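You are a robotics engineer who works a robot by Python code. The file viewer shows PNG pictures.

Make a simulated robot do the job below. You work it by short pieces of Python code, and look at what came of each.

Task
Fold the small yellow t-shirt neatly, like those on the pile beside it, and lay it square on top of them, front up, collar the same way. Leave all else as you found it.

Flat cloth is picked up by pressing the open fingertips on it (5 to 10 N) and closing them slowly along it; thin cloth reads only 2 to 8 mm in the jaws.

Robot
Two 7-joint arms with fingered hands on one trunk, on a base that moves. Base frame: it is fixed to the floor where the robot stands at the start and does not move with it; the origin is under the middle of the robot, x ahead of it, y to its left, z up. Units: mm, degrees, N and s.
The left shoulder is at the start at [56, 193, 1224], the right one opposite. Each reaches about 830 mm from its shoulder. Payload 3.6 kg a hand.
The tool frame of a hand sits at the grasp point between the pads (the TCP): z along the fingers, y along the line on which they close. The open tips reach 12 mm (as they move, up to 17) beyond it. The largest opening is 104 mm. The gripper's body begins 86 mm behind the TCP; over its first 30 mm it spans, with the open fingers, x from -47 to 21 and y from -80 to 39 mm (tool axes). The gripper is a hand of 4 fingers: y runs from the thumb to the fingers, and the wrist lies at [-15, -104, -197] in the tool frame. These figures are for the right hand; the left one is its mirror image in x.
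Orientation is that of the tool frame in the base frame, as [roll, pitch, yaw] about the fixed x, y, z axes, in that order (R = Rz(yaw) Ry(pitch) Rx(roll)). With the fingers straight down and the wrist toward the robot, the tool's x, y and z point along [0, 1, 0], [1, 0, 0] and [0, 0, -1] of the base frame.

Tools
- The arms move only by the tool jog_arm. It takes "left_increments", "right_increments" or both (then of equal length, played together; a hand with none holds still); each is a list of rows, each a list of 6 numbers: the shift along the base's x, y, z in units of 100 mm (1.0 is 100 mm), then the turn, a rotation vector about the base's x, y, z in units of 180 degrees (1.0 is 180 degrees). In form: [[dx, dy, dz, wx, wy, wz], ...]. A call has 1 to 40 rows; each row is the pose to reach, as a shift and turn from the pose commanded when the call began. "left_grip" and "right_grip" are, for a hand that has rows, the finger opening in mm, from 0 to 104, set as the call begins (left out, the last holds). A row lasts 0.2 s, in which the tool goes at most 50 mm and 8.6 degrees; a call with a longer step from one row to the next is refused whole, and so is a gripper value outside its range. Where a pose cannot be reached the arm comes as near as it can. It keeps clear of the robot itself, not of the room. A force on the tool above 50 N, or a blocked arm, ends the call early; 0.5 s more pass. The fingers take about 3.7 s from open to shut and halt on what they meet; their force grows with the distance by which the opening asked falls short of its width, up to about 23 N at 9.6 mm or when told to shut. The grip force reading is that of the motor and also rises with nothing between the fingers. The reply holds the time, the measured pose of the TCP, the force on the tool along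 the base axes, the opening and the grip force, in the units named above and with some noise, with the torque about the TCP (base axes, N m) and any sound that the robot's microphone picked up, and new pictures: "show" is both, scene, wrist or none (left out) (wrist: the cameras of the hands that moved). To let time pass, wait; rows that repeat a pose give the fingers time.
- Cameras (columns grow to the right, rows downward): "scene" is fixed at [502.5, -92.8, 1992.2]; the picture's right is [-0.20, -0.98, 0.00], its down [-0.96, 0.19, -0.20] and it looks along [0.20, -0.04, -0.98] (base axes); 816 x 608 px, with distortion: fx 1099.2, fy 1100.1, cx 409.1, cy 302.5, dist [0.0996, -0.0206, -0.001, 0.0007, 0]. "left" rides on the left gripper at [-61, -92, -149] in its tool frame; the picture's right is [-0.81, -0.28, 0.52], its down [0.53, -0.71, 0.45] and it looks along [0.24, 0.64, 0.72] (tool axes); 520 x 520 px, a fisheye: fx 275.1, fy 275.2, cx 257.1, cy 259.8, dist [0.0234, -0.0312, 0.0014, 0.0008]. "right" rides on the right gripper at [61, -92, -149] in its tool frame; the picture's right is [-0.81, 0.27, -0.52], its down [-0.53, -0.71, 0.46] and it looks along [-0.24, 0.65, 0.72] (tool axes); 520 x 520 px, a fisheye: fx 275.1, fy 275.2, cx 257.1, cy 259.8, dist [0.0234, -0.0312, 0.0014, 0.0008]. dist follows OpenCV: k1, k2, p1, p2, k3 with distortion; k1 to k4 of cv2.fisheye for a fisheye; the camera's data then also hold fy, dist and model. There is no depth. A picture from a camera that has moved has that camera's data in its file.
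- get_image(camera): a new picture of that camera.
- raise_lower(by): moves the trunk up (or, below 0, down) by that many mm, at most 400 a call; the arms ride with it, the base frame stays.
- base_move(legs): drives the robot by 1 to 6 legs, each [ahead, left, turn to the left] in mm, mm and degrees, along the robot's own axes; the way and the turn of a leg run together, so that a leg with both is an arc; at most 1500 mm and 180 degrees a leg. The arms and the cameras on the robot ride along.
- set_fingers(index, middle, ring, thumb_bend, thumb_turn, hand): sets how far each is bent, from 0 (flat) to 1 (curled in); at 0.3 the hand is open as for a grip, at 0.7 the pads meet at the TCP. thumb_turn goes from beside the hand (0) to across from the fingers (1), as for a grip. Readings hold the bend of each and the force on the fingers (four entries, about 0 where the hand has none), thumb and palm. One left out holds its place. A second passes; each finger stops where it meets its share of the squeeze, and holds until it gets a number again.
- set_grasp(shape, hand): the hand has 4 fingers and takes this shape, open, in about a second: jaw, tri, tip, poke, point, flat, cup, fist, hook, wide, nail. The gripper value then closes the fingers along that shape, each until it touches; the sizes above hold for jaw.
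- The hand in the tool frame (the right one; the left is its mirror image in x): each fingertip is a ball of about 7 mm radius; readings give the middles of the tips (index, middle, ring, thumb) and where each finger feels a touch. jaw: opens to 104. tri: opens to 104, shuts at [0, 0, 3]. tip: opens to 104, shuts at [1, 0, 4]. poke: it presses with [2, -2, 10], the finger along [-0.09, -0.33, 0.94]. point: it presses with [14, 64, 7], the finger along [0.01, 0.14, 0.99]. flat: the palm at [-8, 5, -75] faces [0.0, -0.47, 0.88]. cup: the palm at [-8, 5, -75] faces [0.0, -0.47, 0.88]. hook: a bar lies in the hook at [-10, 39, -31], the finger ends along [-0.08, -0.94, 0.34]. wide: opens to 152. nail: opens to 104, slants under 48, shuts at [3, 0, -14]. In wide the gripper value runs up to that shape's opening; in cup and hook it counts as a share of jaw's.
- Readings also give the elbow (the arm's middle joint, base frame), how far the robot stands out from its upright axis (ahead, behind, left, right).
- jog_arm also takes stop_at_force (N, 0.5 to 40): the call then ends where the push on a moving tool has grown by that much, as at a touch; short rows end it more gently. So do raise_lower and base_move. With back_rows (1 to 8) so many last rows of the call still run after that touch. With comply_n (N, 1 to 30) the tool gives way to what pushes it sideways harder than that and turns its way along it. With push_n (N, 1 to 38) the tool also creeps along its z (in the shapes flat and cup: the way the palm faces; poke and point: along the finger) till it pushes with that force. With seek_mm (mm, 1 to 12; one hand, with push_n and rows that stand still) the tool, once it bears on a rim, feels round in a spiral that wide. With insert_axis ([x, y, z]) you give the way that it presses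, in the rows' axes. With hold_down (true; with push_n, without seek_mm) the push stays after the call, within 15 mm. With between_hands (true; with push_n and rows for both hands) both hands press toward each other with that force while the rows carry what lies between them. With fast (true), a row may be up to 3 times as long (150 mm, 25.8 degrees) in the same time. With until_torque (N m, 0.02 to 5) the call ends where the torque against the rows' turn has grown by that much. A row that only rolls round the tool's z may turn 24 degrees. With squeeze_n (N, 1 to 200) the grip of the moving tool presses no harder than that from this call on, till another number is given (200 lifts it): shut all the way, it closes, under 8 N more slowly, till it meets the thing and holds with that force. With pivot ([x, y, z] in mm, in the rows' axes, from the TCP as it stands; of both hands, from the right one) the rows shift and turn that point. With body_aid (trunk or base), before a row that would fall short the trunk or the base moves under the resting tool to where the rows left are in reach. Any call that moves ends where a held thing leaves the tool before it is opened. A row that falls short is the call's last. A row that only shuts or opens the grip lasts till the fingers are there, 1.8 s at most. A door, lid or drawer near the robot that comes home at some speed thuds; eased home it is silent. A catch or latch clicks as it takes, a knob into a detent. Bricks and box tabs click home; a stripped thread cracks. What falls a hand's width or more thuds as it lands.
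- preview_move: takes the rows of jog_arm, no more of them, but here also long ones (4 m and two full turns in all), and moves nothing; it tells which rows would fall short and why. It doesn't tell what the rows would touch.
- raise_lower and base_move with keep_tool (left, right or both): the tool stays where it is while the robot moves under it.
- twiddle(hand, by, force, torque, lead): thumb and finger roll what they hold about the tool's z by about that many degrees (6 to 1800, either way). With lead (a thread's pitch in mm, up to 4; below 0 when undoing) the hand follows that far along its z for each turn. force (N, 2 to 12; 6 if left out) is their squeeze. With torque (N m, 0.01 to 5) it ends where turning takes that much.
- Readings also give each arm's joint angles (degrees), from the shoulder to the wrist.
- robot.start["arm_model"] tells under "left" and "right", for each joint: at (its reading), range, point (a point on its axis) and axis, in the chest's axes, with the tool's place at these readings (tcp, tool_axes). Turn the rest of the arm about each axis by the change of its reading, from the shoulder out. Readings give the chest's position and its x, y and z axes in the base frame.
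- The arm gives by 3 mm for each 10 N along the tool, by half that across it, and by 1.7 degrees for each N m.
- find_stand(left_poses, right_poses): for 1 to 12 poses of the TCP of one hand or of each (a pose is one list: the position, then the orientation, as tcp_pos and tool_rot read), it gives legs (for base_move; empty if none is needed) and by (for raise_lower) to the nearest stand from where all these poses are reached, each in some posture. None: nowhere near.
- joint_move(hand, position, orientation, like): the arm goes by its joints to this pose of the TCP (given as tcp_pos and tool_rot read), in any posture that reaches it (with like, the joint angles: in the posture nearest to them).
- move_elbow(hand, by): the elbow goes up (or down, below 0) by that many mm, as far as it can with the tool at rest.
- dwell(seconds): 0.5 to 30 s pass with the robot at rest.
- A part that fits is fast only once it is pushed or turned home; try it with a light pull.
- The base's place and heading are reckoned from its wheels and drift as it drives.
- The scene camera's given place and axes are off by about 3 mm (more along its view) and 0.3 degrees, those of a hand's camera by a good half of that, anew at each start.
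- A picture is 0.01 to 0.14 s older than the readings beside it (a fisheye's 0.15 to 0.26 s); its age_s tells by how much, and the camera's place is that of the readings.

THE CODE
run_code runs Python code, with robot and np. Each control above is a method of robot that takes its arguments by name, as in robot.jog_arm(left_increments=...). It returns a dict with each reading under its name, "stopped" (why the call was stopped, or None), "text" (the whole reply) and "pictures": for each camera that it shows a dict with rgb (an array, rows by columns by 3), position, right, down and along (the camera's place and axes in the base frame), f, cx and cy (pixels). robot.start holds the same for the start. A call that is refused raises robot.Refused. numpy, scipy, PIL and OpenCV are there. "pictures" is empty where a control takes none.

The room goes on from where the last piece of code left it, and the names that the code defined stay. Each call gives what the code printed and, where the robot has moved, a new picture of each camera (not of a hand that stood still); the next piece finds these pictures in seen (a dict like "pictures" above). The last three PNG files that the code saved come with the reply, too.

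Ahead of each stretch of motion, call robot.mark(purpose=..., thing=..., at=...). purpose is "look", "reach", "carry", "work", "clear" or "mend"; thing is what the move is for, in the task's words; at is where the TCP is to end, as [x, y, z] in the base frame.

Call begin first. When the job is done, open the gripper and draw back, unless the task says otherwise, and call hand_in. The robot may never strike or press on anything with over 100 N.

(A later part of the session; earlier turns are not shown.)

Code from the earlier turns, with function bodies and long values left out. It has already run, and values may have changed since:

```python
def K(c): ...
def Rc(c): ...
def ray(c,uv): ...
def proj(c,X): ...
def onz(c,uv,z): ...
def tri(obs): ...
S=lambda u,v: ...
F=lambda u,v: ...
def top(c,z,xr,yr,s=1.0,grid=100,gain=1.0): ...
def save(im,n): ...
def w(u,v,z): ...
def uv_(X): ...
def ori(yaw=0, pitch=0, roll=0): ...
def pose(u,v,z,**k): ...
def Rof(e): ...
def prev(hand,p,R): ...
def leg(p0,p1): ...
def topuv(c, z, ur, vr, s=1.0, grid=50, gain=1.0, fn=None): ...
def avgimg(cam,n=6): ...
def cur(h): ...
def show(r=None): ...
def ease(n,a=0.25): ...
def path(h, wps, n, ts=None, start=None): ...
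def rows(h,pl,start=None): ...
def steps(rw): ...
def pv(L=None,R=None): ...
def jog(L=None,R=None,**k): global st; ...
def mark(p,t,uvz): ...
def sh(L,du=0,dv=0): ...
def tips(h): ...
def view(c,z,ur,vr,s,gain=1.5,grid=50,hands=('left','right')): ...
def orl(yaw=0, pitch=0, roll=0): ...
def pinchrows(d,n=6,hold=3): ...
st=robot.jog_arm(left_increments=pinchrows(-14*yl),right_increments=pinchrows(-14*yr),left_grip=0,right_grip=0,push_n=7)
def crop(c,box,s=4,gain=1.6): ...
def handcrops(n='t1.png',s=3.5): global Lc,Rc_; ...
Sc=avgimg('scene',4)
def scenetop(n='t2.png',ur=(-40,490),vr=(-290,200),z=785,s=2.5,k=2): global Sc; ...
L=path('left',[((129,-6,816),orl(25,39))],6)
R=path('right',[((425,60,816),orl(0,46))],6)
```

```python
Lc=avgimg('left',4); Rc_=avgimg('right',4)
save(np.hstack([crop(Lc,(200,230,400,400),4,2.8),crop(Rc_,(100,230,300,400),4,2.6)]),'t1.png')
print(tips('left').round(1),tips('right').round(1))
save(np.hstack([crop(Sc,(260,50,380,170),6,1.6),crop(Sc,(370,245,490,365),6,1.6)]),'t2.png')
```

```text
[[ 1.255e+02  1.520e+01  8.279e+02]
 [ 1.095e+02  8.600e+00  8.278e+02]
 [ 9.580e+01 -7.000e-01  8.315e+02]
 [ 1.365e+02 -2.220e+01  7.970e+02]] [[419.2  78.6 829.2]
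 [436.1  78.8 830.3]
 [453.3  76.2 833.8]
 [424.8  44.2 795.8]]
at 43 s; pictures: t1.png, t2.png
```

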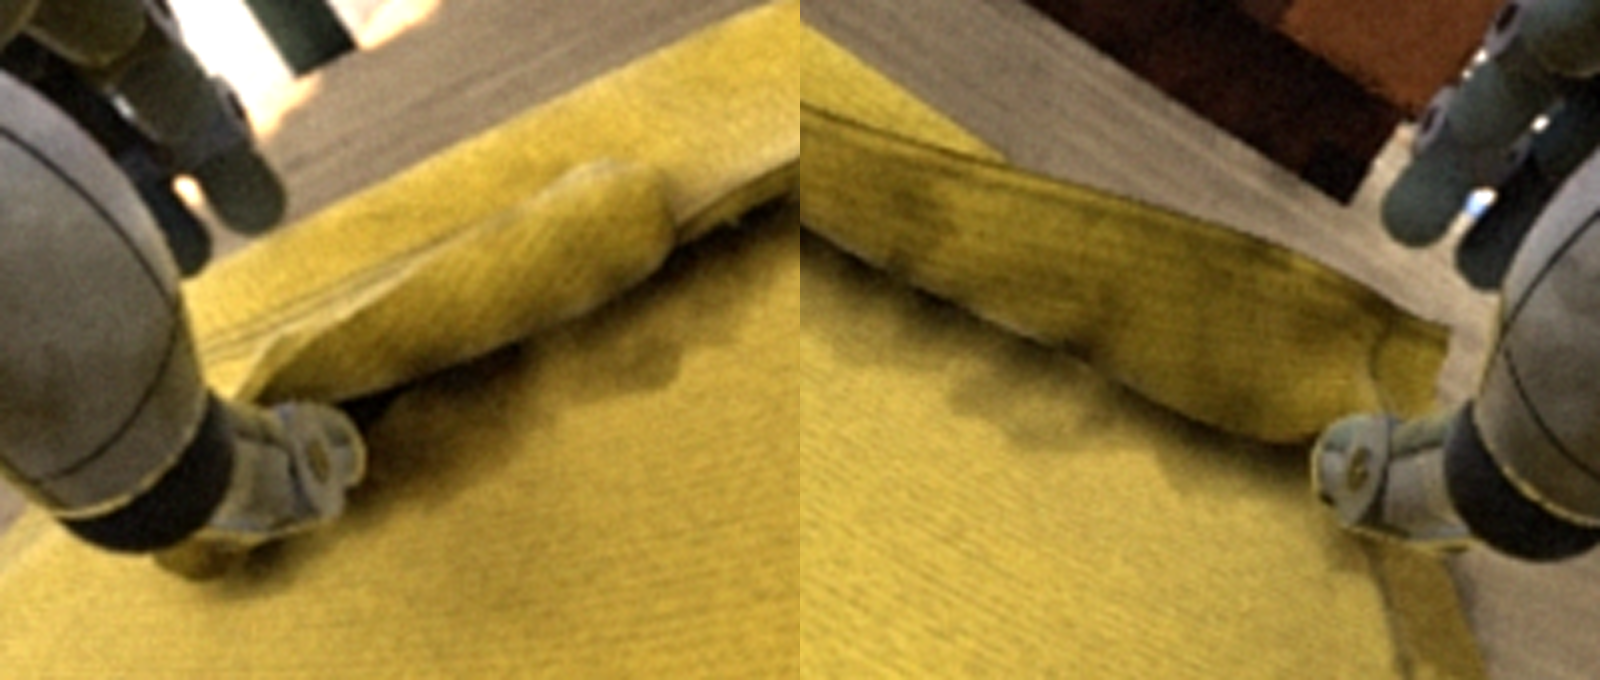

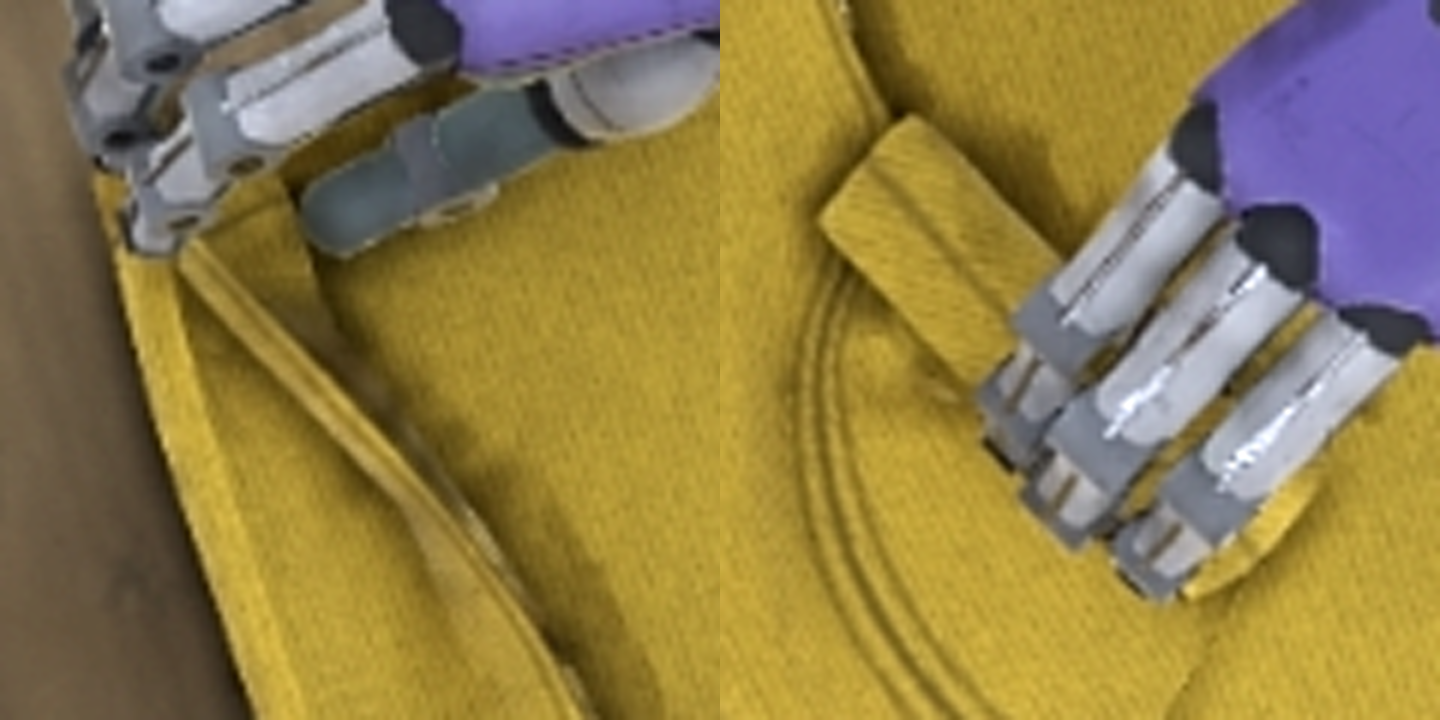

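```python
def at(pt,off,R):
    # TCP (u,v,z) that puts tool point off at pt
    return (tuple(uv_(w(*pt)-R.apply(off))),R)
FL=[4,24,4]; FR=[-3,24,4]
mark('work','yellow t-shirt, brush the far flap flat',(160,-110,850))
L=path('left',[at((128,25,818),FL,orl(26,12)),at((137,28,797),FL,orl(27,-13)),at((146,10,795.5),FL,orl(27,-14)),at((166,-30,795.5),FL,orl(27,-14)),at((172,-55,815),FL,orl(27,-10)),at((160,-100,850),FL,orl(29,-4))],26,ts=[0,.17,.36,.48,.70,.84,1])
R=path('right',[at((426,92,820),FR,orl(0,15)),at((426,92,800),FR,orl(0,-13)),at((426,70,796),FR,orl(0,-14)),at((426,18,795),FR,orl(0,-14)),at((426,-10,812),FR,orl(0,-10)),at((426,-60,845),FR,orl(0,-4))],26,ts=[0,.17,.36,.48,.70,.84,1])
print(steps(rows('left',L)),steps(rows('right',R)))
print(robot.preview_move(left_increments=rows('left',L),right_increments=rows('right',R))['text'][:200])
```

```text
(np.float64(13.6), np.float64(7.1)) (np.float64(14.3), np.float64(8.1))
every row is in reach
left fingertips at the last pose, as now bent (base frame): [[779.0, -256.0, 850.0], [765.0, -266.0, 850.0], [750.0, -275.0, 854.0], [802.0, -300.0, 855.0]]
right fingertips at t
at 43 s; pictures: scene
```

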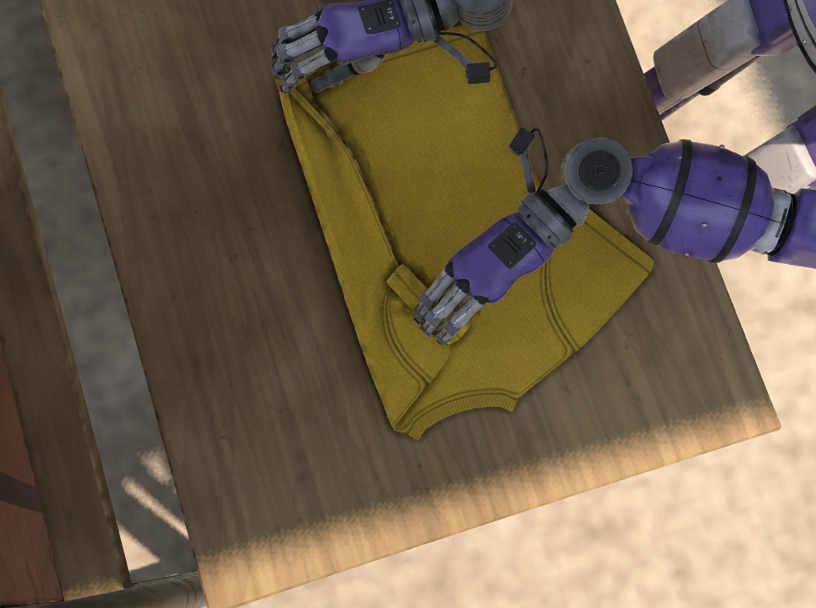

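```python
def lowest(h,pl): 
    t=np.array(st[h+'_fingertips']); return np.array([(p+R.apply(t))[:,2] for p,R in pl]).min(0).round(1)
print(lowest('left',L),lowest('right',R))
assert min(lowest('left',L).min(),lowest('right',R).min())>793
jog(L,R); show(); scenetop()
```

```text
[796.2 795.4 799.7 797.5] [794.7 795.  799.  796.4]
t 49.0 stopped None
left uvz [ 174.9 -118.6  856.1] F [-0.2, 0.0, -0.4] w 35.7 gf 0.1 ff [0.0, 0.0, 0.0, 0.0, 0.1, 0.1] 
   tips [[-6.2, 23.7, 3.4], [11.0, 24.4, 4.0], [27.4, 24.8, -0.5], [-0.1, -25.7, 3.1]] 
   q [19.0, 12.6, -33.0, 136.1, -22.5, -109.4, 53.8] elb [  46. -399.  916.]
right uvz [422.9 -82.8 851.1] F [0.2, 0.0, 0.0] w 35.3 gf 0.0 ff [0.0, 0.0, 0.1, 0.0, 0.1, 0.0] 
   tips [[6.4, 24.7, 4.2], [-10.9, 23.9, 4.0], [-28.1, 24.6, -0.3], [0.4, -25.0, 3.1]] 
   q [35.2, 39.6, -42.7, 133.4, 11.4, -90.8, 54.5] elb [ 668. -332.  982.]
  > left joints allow a turn about the tool's z of: [300.0, -20.0]
  > right joints allow a turn about the tool's z of: [30.0, -250.0]
at 49 s; pictures: scene, right, left, t2.png
```

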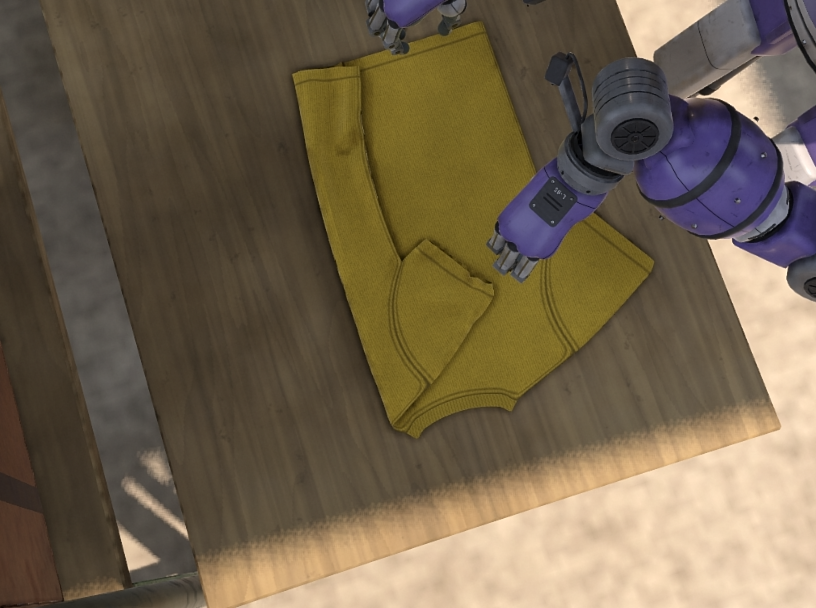

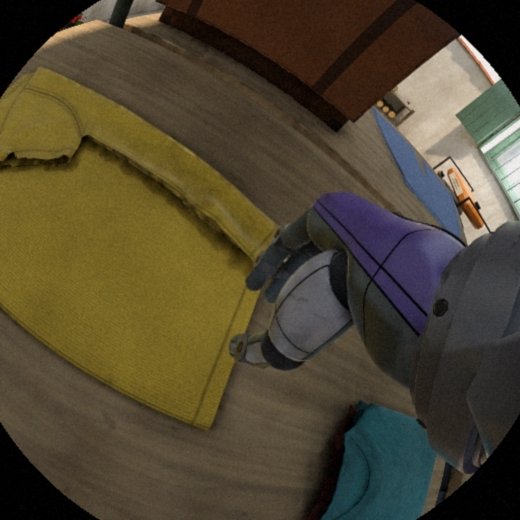

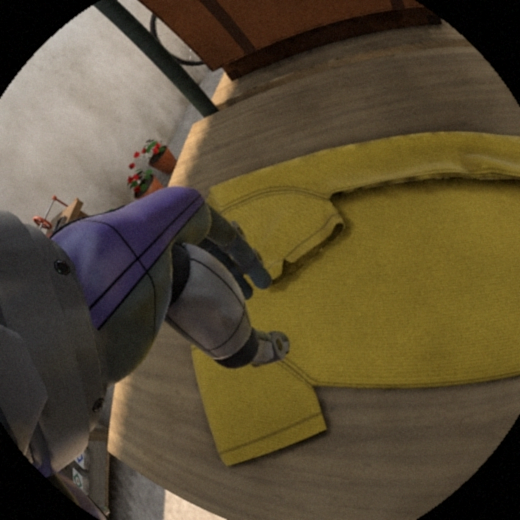

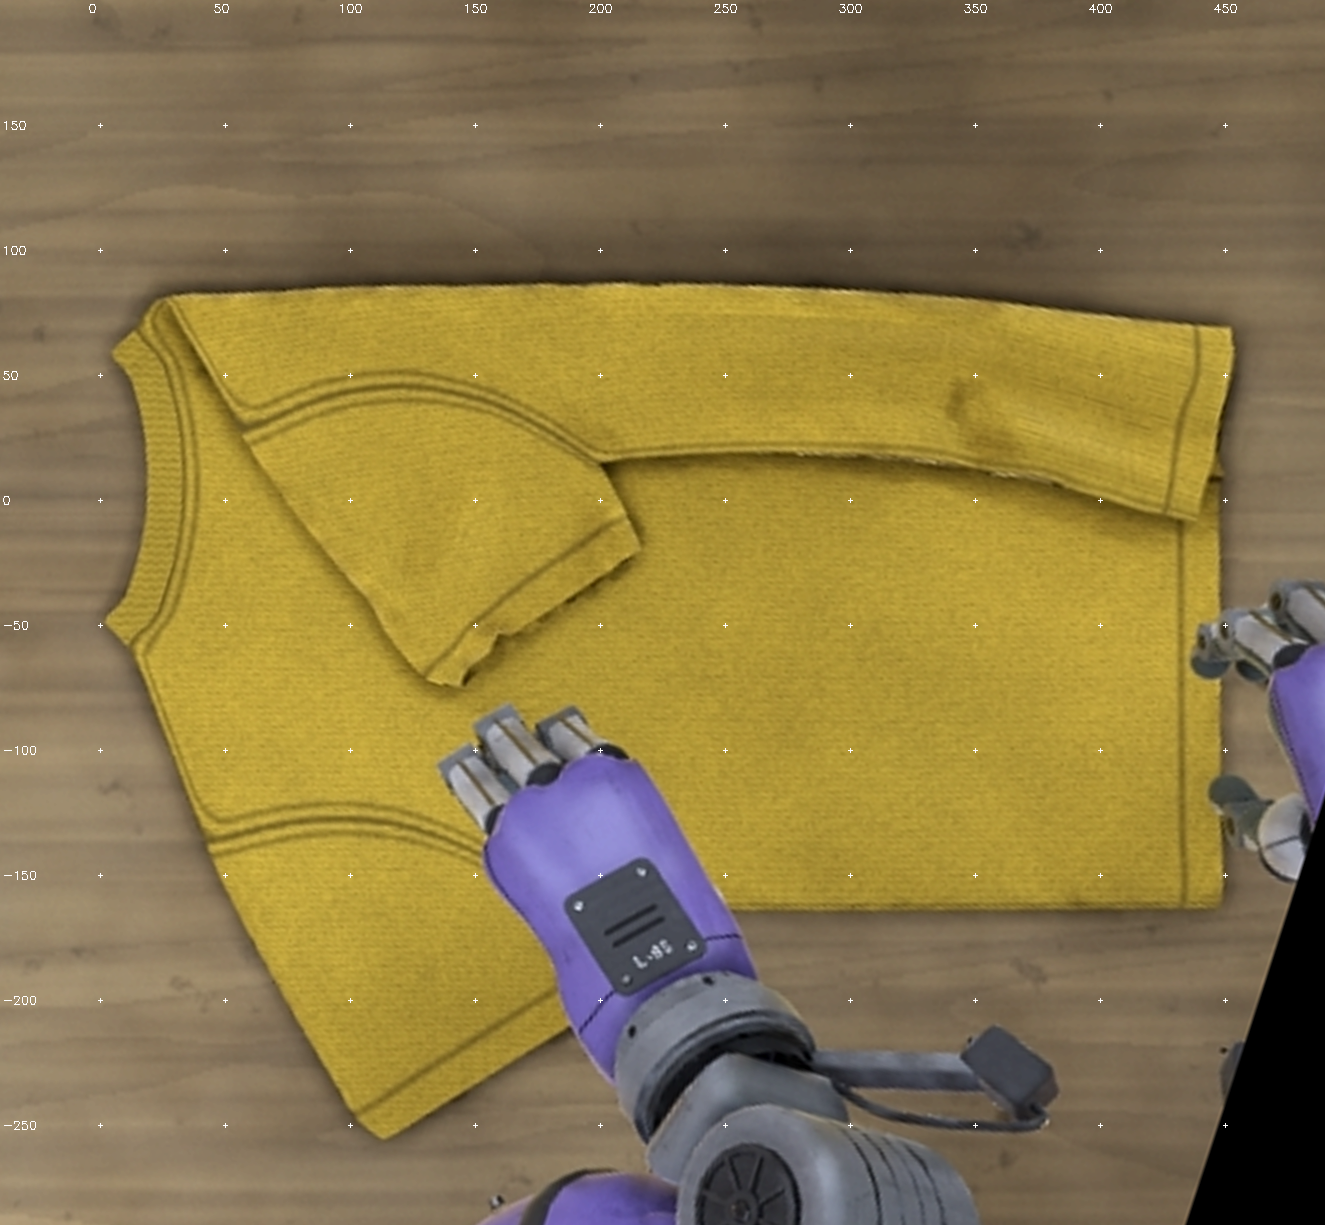

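```python
A=[((150,-185,835),orl(30,0)),((136,-207,795),orl(31,1)),((129,-195,795),orl(31,1)),((128,-145,862),orl(14,-8)),((128,-92,880),orl(0,-16)),((128,-45,862),orl(-12,-26)),((128,-8,815),orl(-26,-40)),((140,10,800),orl(-27,14)),((165,60,800),orl(-27,14))]
B=[((425,-120,830),orl()),((425,-135,795),orl(0,1)),((425,-121,795),orl(0,1)),((425,-108,815),orl(0,-8)),((425,-92,822),orl(0,-16)),((425,-76,820),orl(0,-28)),((425,-60,814),orl(0,-44)),((425,-65,805),orl(0,14)),((425,0,805),orl(0,14))]
for dv in (0,-40,-80): print(dv,pv(sh(A,0,dv),sh(B,0,dv)))
```

```text
0 left hand would fall short: row 4 (row 4: joint 4 at its end (1 is at the shoulder); short by 27.0 mm and 6.0 degrees; another posture of the arm reaches the last pose; with body_aid the robot looks for a place from which the rows are in reach)
-40 every row is in reach
-80 every row is in reach
at 49 s; pictures: scene
```

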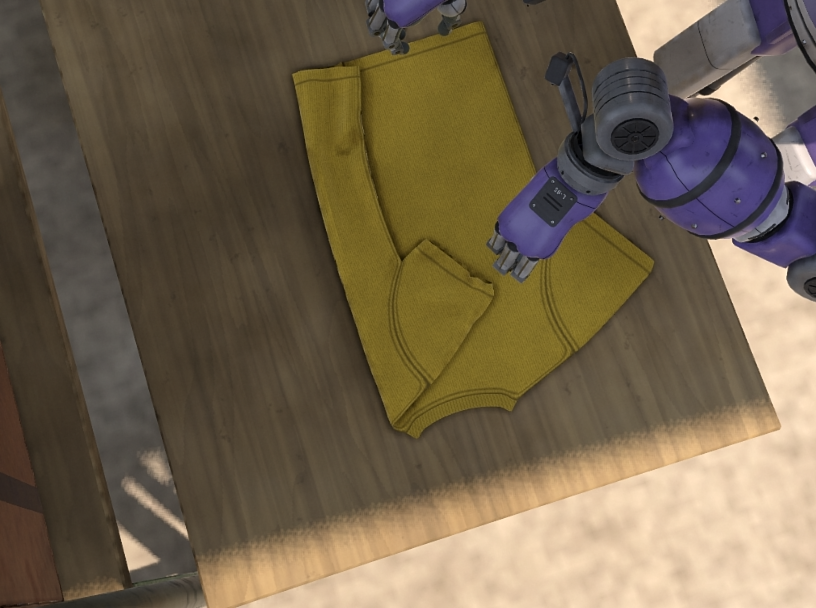

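```python
mark('reach','yellow t-shirt, near sleeve and hem corner',(136,-208,795))
st=robot.base_move(legs=[[-70,0,0]])
print(st['robot x, y, heading'],pv(A,B))
L=path('left',[((142,-205,828),orl(31,0)),((136,-208,806),orl(31,1))],6)
R=path('right',[((425,-140,826),orl(0,-1)),((425,-137,806),orl(0,0.5))],6)
print(steps(rows('left',L)),steps(rows('right',R)))
jog(L,R,left_grip=32,right_grip=32); show()
Lc=avgimg('left',2); Rc_=avgimg('right',2)
save(np.hstack([view(Lc,784,(40,260),(-290,-100),3.5),view(Rc_,784,(300,520),(-230,-40),3.5)]),'t1.png')
print(tips('left').round(1),tips('right').round(1))
```

```text
[947.3, -676.4, 95.9] every row is in reach
(np.float64(14.3), np.float64(1.3)) (np.float64(10.0), np.float64(1.0))
t 52.0 stopped None
left uvz [ 136.2 -208.1  805. ] F [-0.1, 0.1, -0.3] w 30.9 gf 0.1 ff [0.0, 0.0, 0.0, 0.0, 0.1, 0.1] 
   tips [[-6.5, 23.1, 3.8], [11.3, 24.0, 3.5], [28.2, 24.6, 0.7], [-0.1, -24.3, 2.4]] 
   q [6.9, 19.9, -31.0, 133.8, -26.6, -93.7, 62.6] elb [   6. -530.  931.]
right uvz [ 425.3 -137.   805.3] F [0.5, 0.1, 0.1] w 34.0 gf 0.0 ff [0.0, 0.0, 0.0, 0.1, 0.0, 0.1] 
   tips [[5.6, 22.3, 4.3], [-10.7, 22.9, 4.3], [-28.1, 24.6, -0.3], [0.0, -24.2, 2.8]] 
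   q [30.8, 39.5, -44.4, 125.9, 3.3, -78.0, 55.7] elb [ 666. -421.  977.]
  > left joints allow a turn about the tool's z of: [330.0, -40.0]
  > right joints allow a turn about the tool's z of: [90.0, -250.0]
[[ 129.8 -184.9  801.6]
 [ 114.1 -193.4  801.8]
 [  99.4 -201.6  804.6]
 [ 148.8 -228.8  802.2]] [[ 419.7 -114.7  801.1]
 [ 436.  -114.1  801.1]
 [ 453.4 -112.5  805.7]
 [ 425.2 -161.2  802.4]]
at 52 s; pictures: scene, right, left, t1.png
```

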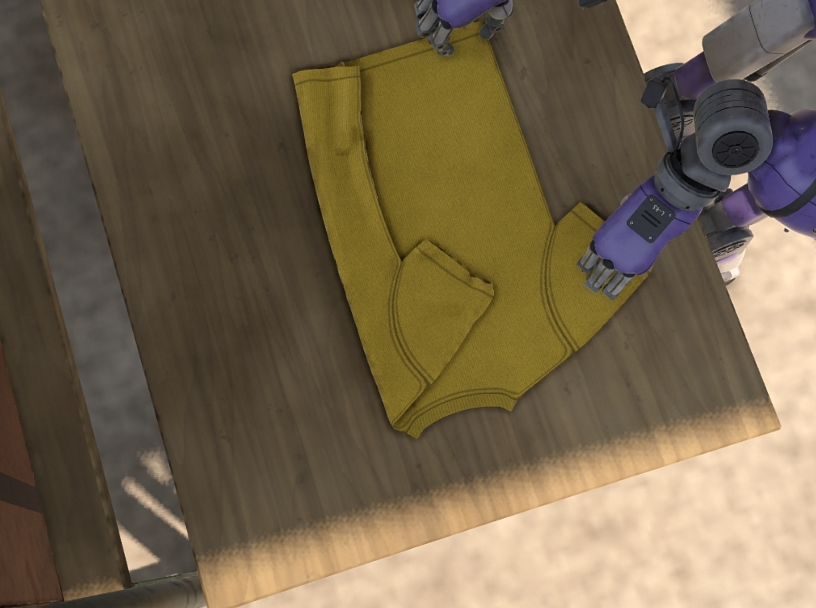

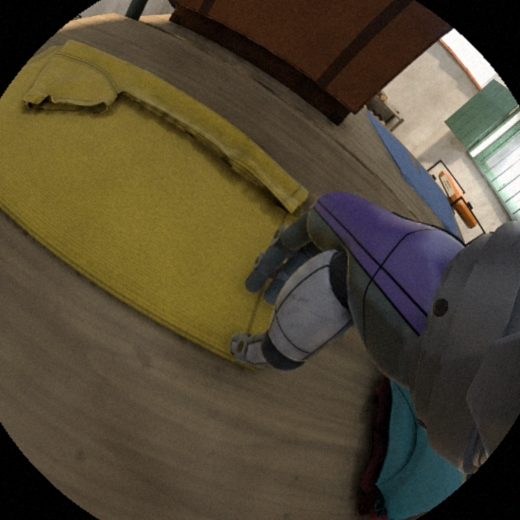

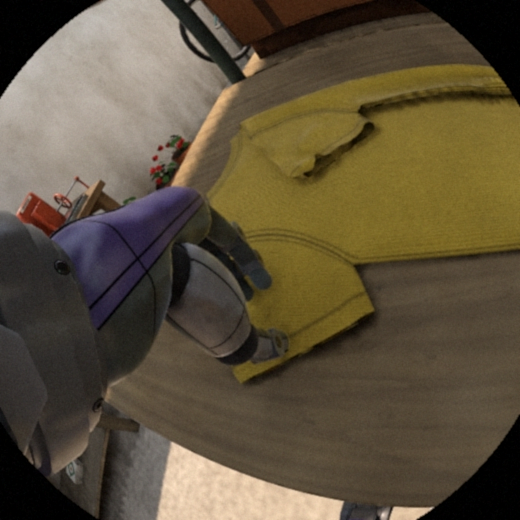

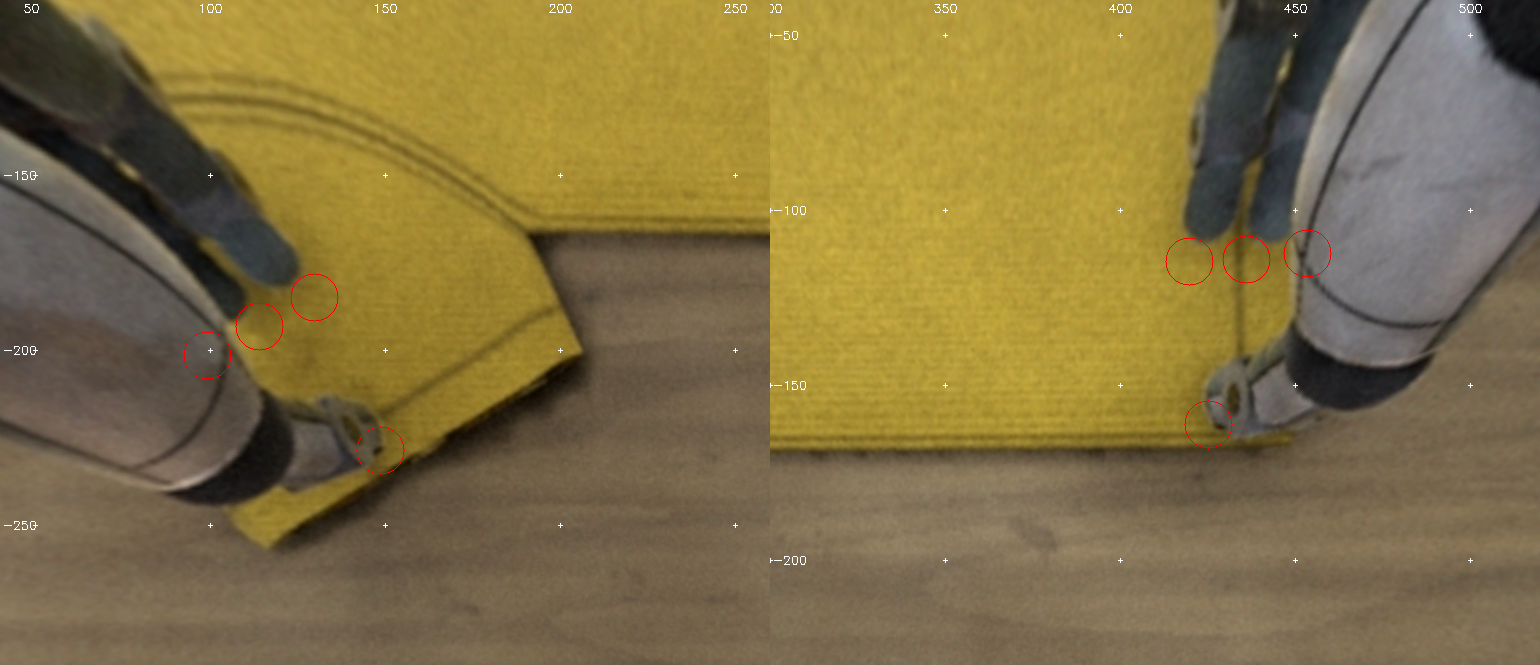

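```python
L=path('left',[((136.5,-208.5,795.5),orl(31,1))],3); R=path('right',[((425,-139,795),orl(0,0.5))],3)
jog(L,R,stop_at_force=6)
z6=[[0]*6]*4
st=robot.jog_arm(left_increments=z6,right_increments=z6,push_n=7); show()
yl=cur('left')[1].apply([0,1,0]); yl[2]=0; yr=cur('right')[1].apply([0,1,0]); yr[2]=0
st=robot.jog_arm(left_increments=pinchrows(14*yl,5,3),right_increments=pinchrows(14*yr,5,3),left_grip=0,right_grip=0,push_n=7); show()
handcrops()
```

```text
t 54.4 stopped None
left uvz [ 136.7 -207.7  793.1] F [0.8, -0.6, 5.9] w 33.6 gf 4.9 ff [0.0, 0.0, 0.1, 0.0, 0.0, 0.0] 
   tips [[-6.5, 23.1, 3.8], [11.1, 21.6, 3.8], [27.8, 20.9, 0.4], [0.4, -23.5, 1.5]] 
   q [6.9, 20.6, -31.8, 131.6, -26.9, -91.9, 64.6] elb [   2. -529.  932.]
right uvz [ 424.5 -137.8  791.6] F [0.1, 0.6, 7.8] w 26.9 gf 0.8 ff [0.1, 0.1, 0.0, 0.0, 0.0, 0.0] 
   tips [[6.4, 20.0, 4.5], [-11.6, 19.9, 3.2], [-27.7, 16.8, 0.2], [1.3, -17.8, 2.2]] 
   q [29.4, 39.1, -45.1, 123.9, 0.8, -75.1, 56.4] elb [ 665. -427.  974.]
  > left joints allow a turn about the tool's z of: [330.0, -40.0]
  > right joints allow a turn about the tool's z of: [90.0, -250.0]
t 56.5 stopped None
left uvz [ 128.8 -195.6  792.5] F [-0.8, -1.5, 7.8] w 5.2 gf 22.9 ff [0.0, 0.0, 0.0, 0.1, 0.0, 0.0] 
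   tips [[-5.6, 11.5, 4.3], [10.6, 5.6, 2.7], [28.4, 3.5, 0.5], [-1.0, -2.4, 0.6]] 
   q [8.2, 21.1, -30.3, 130.3, -25.2, -90.9, 64.0] elb [  -0. -522.  932.]
right uvz [ 423.9 -124.5  791.1] F [1.1, -0.7, 8.0] w 8.4 gf 23.1 ff [0.0, 0.0, 0.0, 0.0, 0.0, 0.1] 
   tips [[5.5, 11.2, 2.7], [-10.5, 7.8, 2.0], [-27.5, 6.1, 0.1], [1.4, -2.8, -1.5]] 
   q [31.4, 38.0, -44.8, 121.5, 2.4, -74.8, 54.9] elb [ 660. -418.  972.]
  > left joints allow a turn about the tool's z of: [320.0, -50.0]
  > right joints allow a turn about the tool's z of: [100.0, -250.0]
at 57 s; pictures: scene, right, left, t1.png
```

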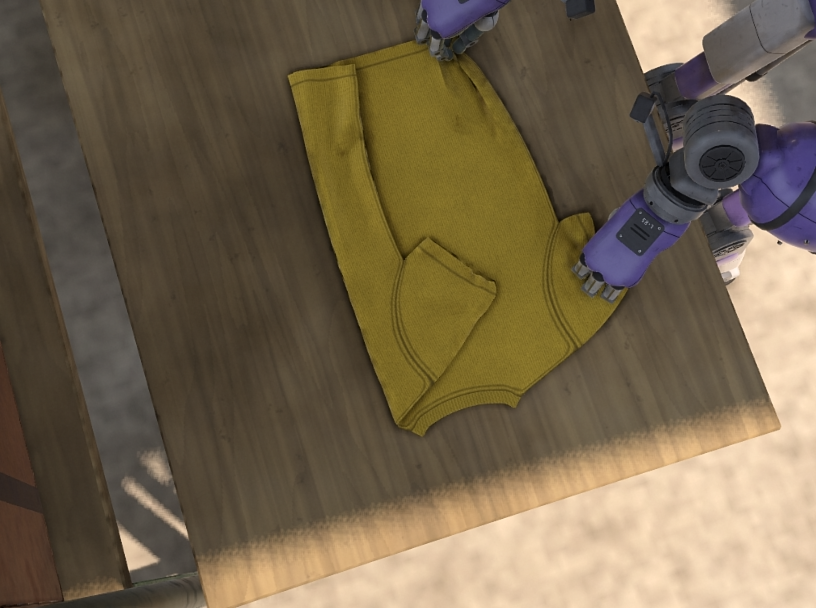

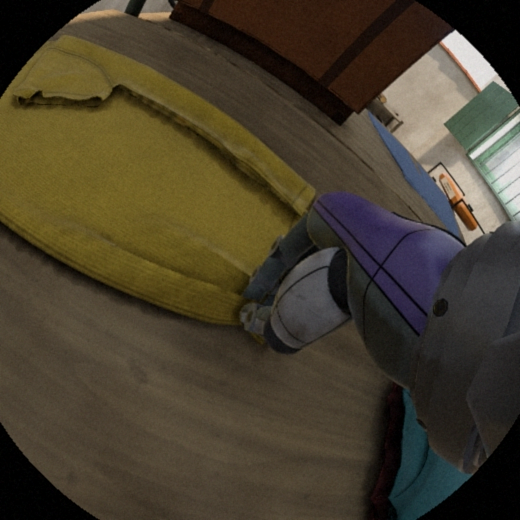

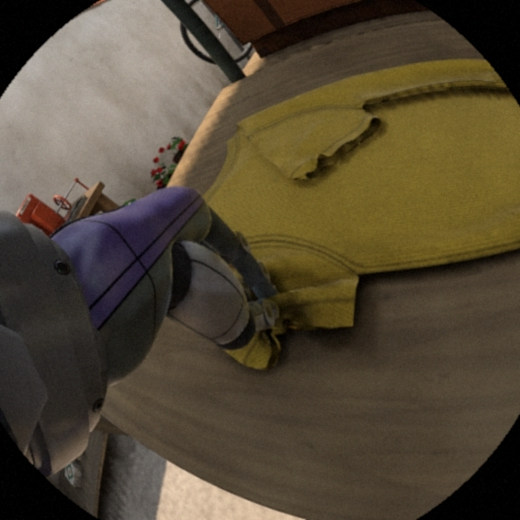

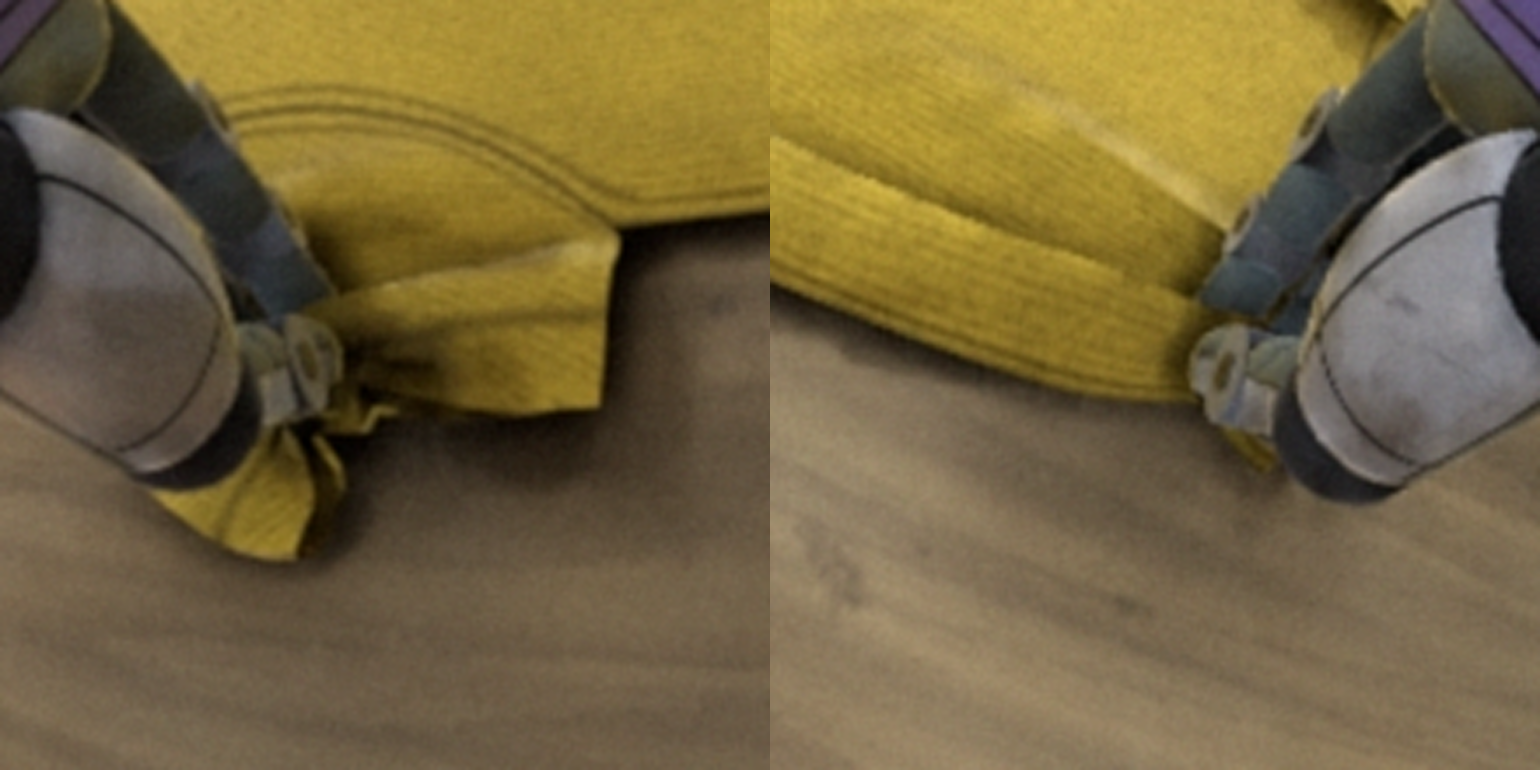

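```python
mark('work','yellow t-shirt, fold the near side in',(128,-10,815))
# the press left the command about 3 mm below the reading
L=path('left',[((129,-185,824),orl(27,-2)),((128,-143,868),orl(14,-9)),((128,-94,886),orl(0,-17)),((128,-52,870),orl(-12,-27)),((128,-20,824),orl(-24,-40))],18)
R=path('right',[((424,-121,808),orl(0,-3)),((424,-110,821),orl(0,-10)),((424,-94,826),orl(0,-19)),((424,-79,824),orl(0,-30)),((424,-67,818),orl(0,-44))],18,ts=[0,.15,.38,.58,.78,1])
print(steps(rows('left',L)),steps(rows('right',R)))
t=robot.preview_move(left_increments=rows('left',L),right_increments=rows('right',R))['text']; print(t[:200])
assert t.startswith('every')
jog(L,R); show(); scenetop(vr=(-200,140))
```

```text
(np.float64(18.4), np.float64(5.3)) (np.float64(6.2), np.float64(4.2))
every row is in reach
left fingertips at the last pose, as now bent (base frame): [[739.0, -183.0, 811.0], [722.0, -181.0, 816.0], [705.0, -174.0, 818.0], [732.0, -189.0, 823.0]]
right fingertips at t
t 61.0 stopped None
left uvz [128.3 -20.7 820.9] F [0.2, 0.5, -0.2] w 0.0 gf 23.5 ff [0.0, 0.0, 0.0, 0.0, 0.1, 0.1] 
   tips [[-11.3, 8.0, 5.0], [10.5, -3.1, 0.0], [27.4, 0.5, -0.3], [-1.0, 7.0, -2.6]] 
   q [65.9, 13.3, -30.6, 65.1, 29.9, -102.5, -2.9] elb [  43. -244. 1018.]
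right uvz [424.7 -67.5 814.3] F [0.1, 0.4, -0.3] w 1.3 gf 23.1 ff [0.1, 0.0, 0.0, 0.0, 0.2, 0.0] 
   tips [[1.6, 10.7, 3.7], [-11.5, 5.8, 3.1], [-28.6, 2.2, 0.5], [-2.1, -2.4, 1.4]] 
   q [63.6, 19.3, -40.8, 75.0, 42.2, -103.9, 31.1] elb [ 570. -263. 1012.]
  > left joints allow a turn about the tool's z of: [40.0, -90.0]
  > right joints allow a turn about the tool's z of: [80.0, -70.0]
at 61 s; pictures: scene, right, left, t2.png
```

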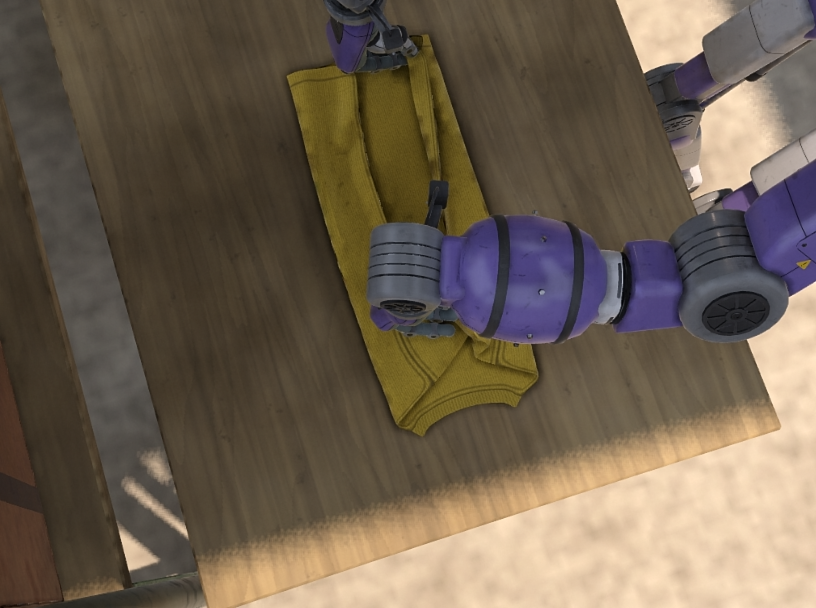

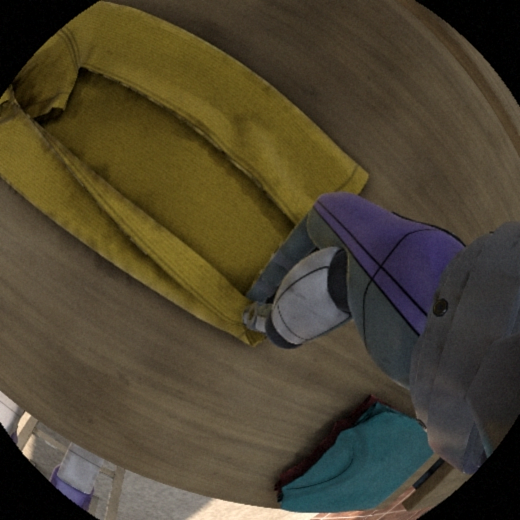

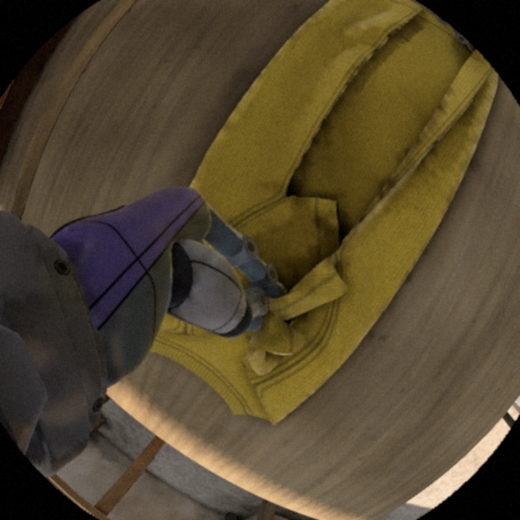

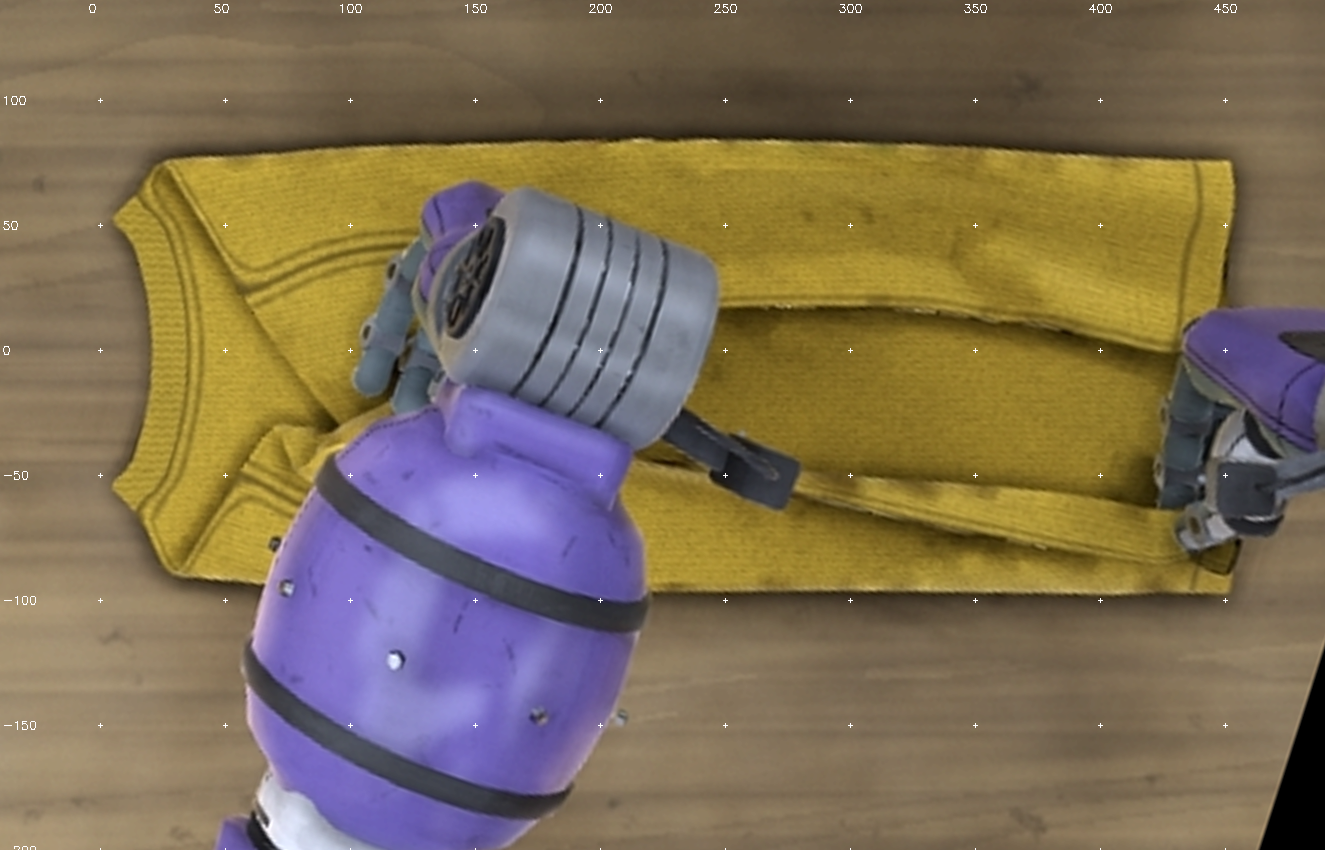

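```python
mark('clear','yellow t-shirt, near side',(128,-16,822))
L=path('left',[((129,-15,822),orl(-24,-38))],6); R=path('right',[((424,-66,816),orl(0,-42))],6)
jog(L,R,left_grip=34,right_grip=34); show()
Lc=avgimg('left',3); Rc_=avgimg('right',3)
save(np.hstack([view(Lc,795,(0,260),(-120,100),3.2,gain=1.8),view(Rc_,790,(260,490),(-120,100),3.2,gain=1.8)]),'t1.png')
save(np.hstack([crop(Lc,(200,240,400,430),4,2.0),crop(Rc_,(100,200,300,390),4,2.0)]),'t2.png')
print(tips('left').round(1),tips('right').round(1))
```

```text
t 62.2 stopped None
left uvz [128.9 -15.3 822. ] F [0.0, -0.2, -0.2] w 35.1 gf 0.1 ff [0.0, 0.0, 0.0, 0.0, 0.0, 0.1] 
   tips [[-5.6, 24.7, 3.9], [11.3, 23.7, 4.6], [27.7, 24.4, -0.5], [-0.3, -24.3, 2.5]] 
   q [65.5, 13.7, -30.2, 66.4, 29.8, -101.2, -2.8] elb [  41. -246. 1017.]
right uvz [423.8 -65.9 815.9] F [0.4, 0.6, -0.2] w 34.4 gf 0.1 ff [0.0, 0.0, 0.1, 0.0, 0.0, 0.0] 
   tips [[5.5, 24.3, 3.7], [-10.6, 23.7, 4.4], [-27.9, 24.2, -0.4], [-0.3, -26.6, 3.0]] 
   q [63.2, 19.8, -40.7, 76.7, 41.6, -103.4, 31.7] elb [ 573. -265. 1011.]
  > left joints allow a turn about the tool's z of: [40.0, -90.0]
  > right joints allow a turn about the tool's z of: [80.0, -80.0]
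[[141.   -2.1 803.6]
 [125.1   3.7 803.7]
 [111.6  13.8 807.3]
 [120.7 -34.2 835.1]] [[418.2 -50.5 796.7]
 [434.3 -51.3 796.7]
 [451.6 -47.6 799.9]
 [424.1 -87.5 831.7]]
at 62 s; pictures: scene, right, left, t1.png, t2.png
```

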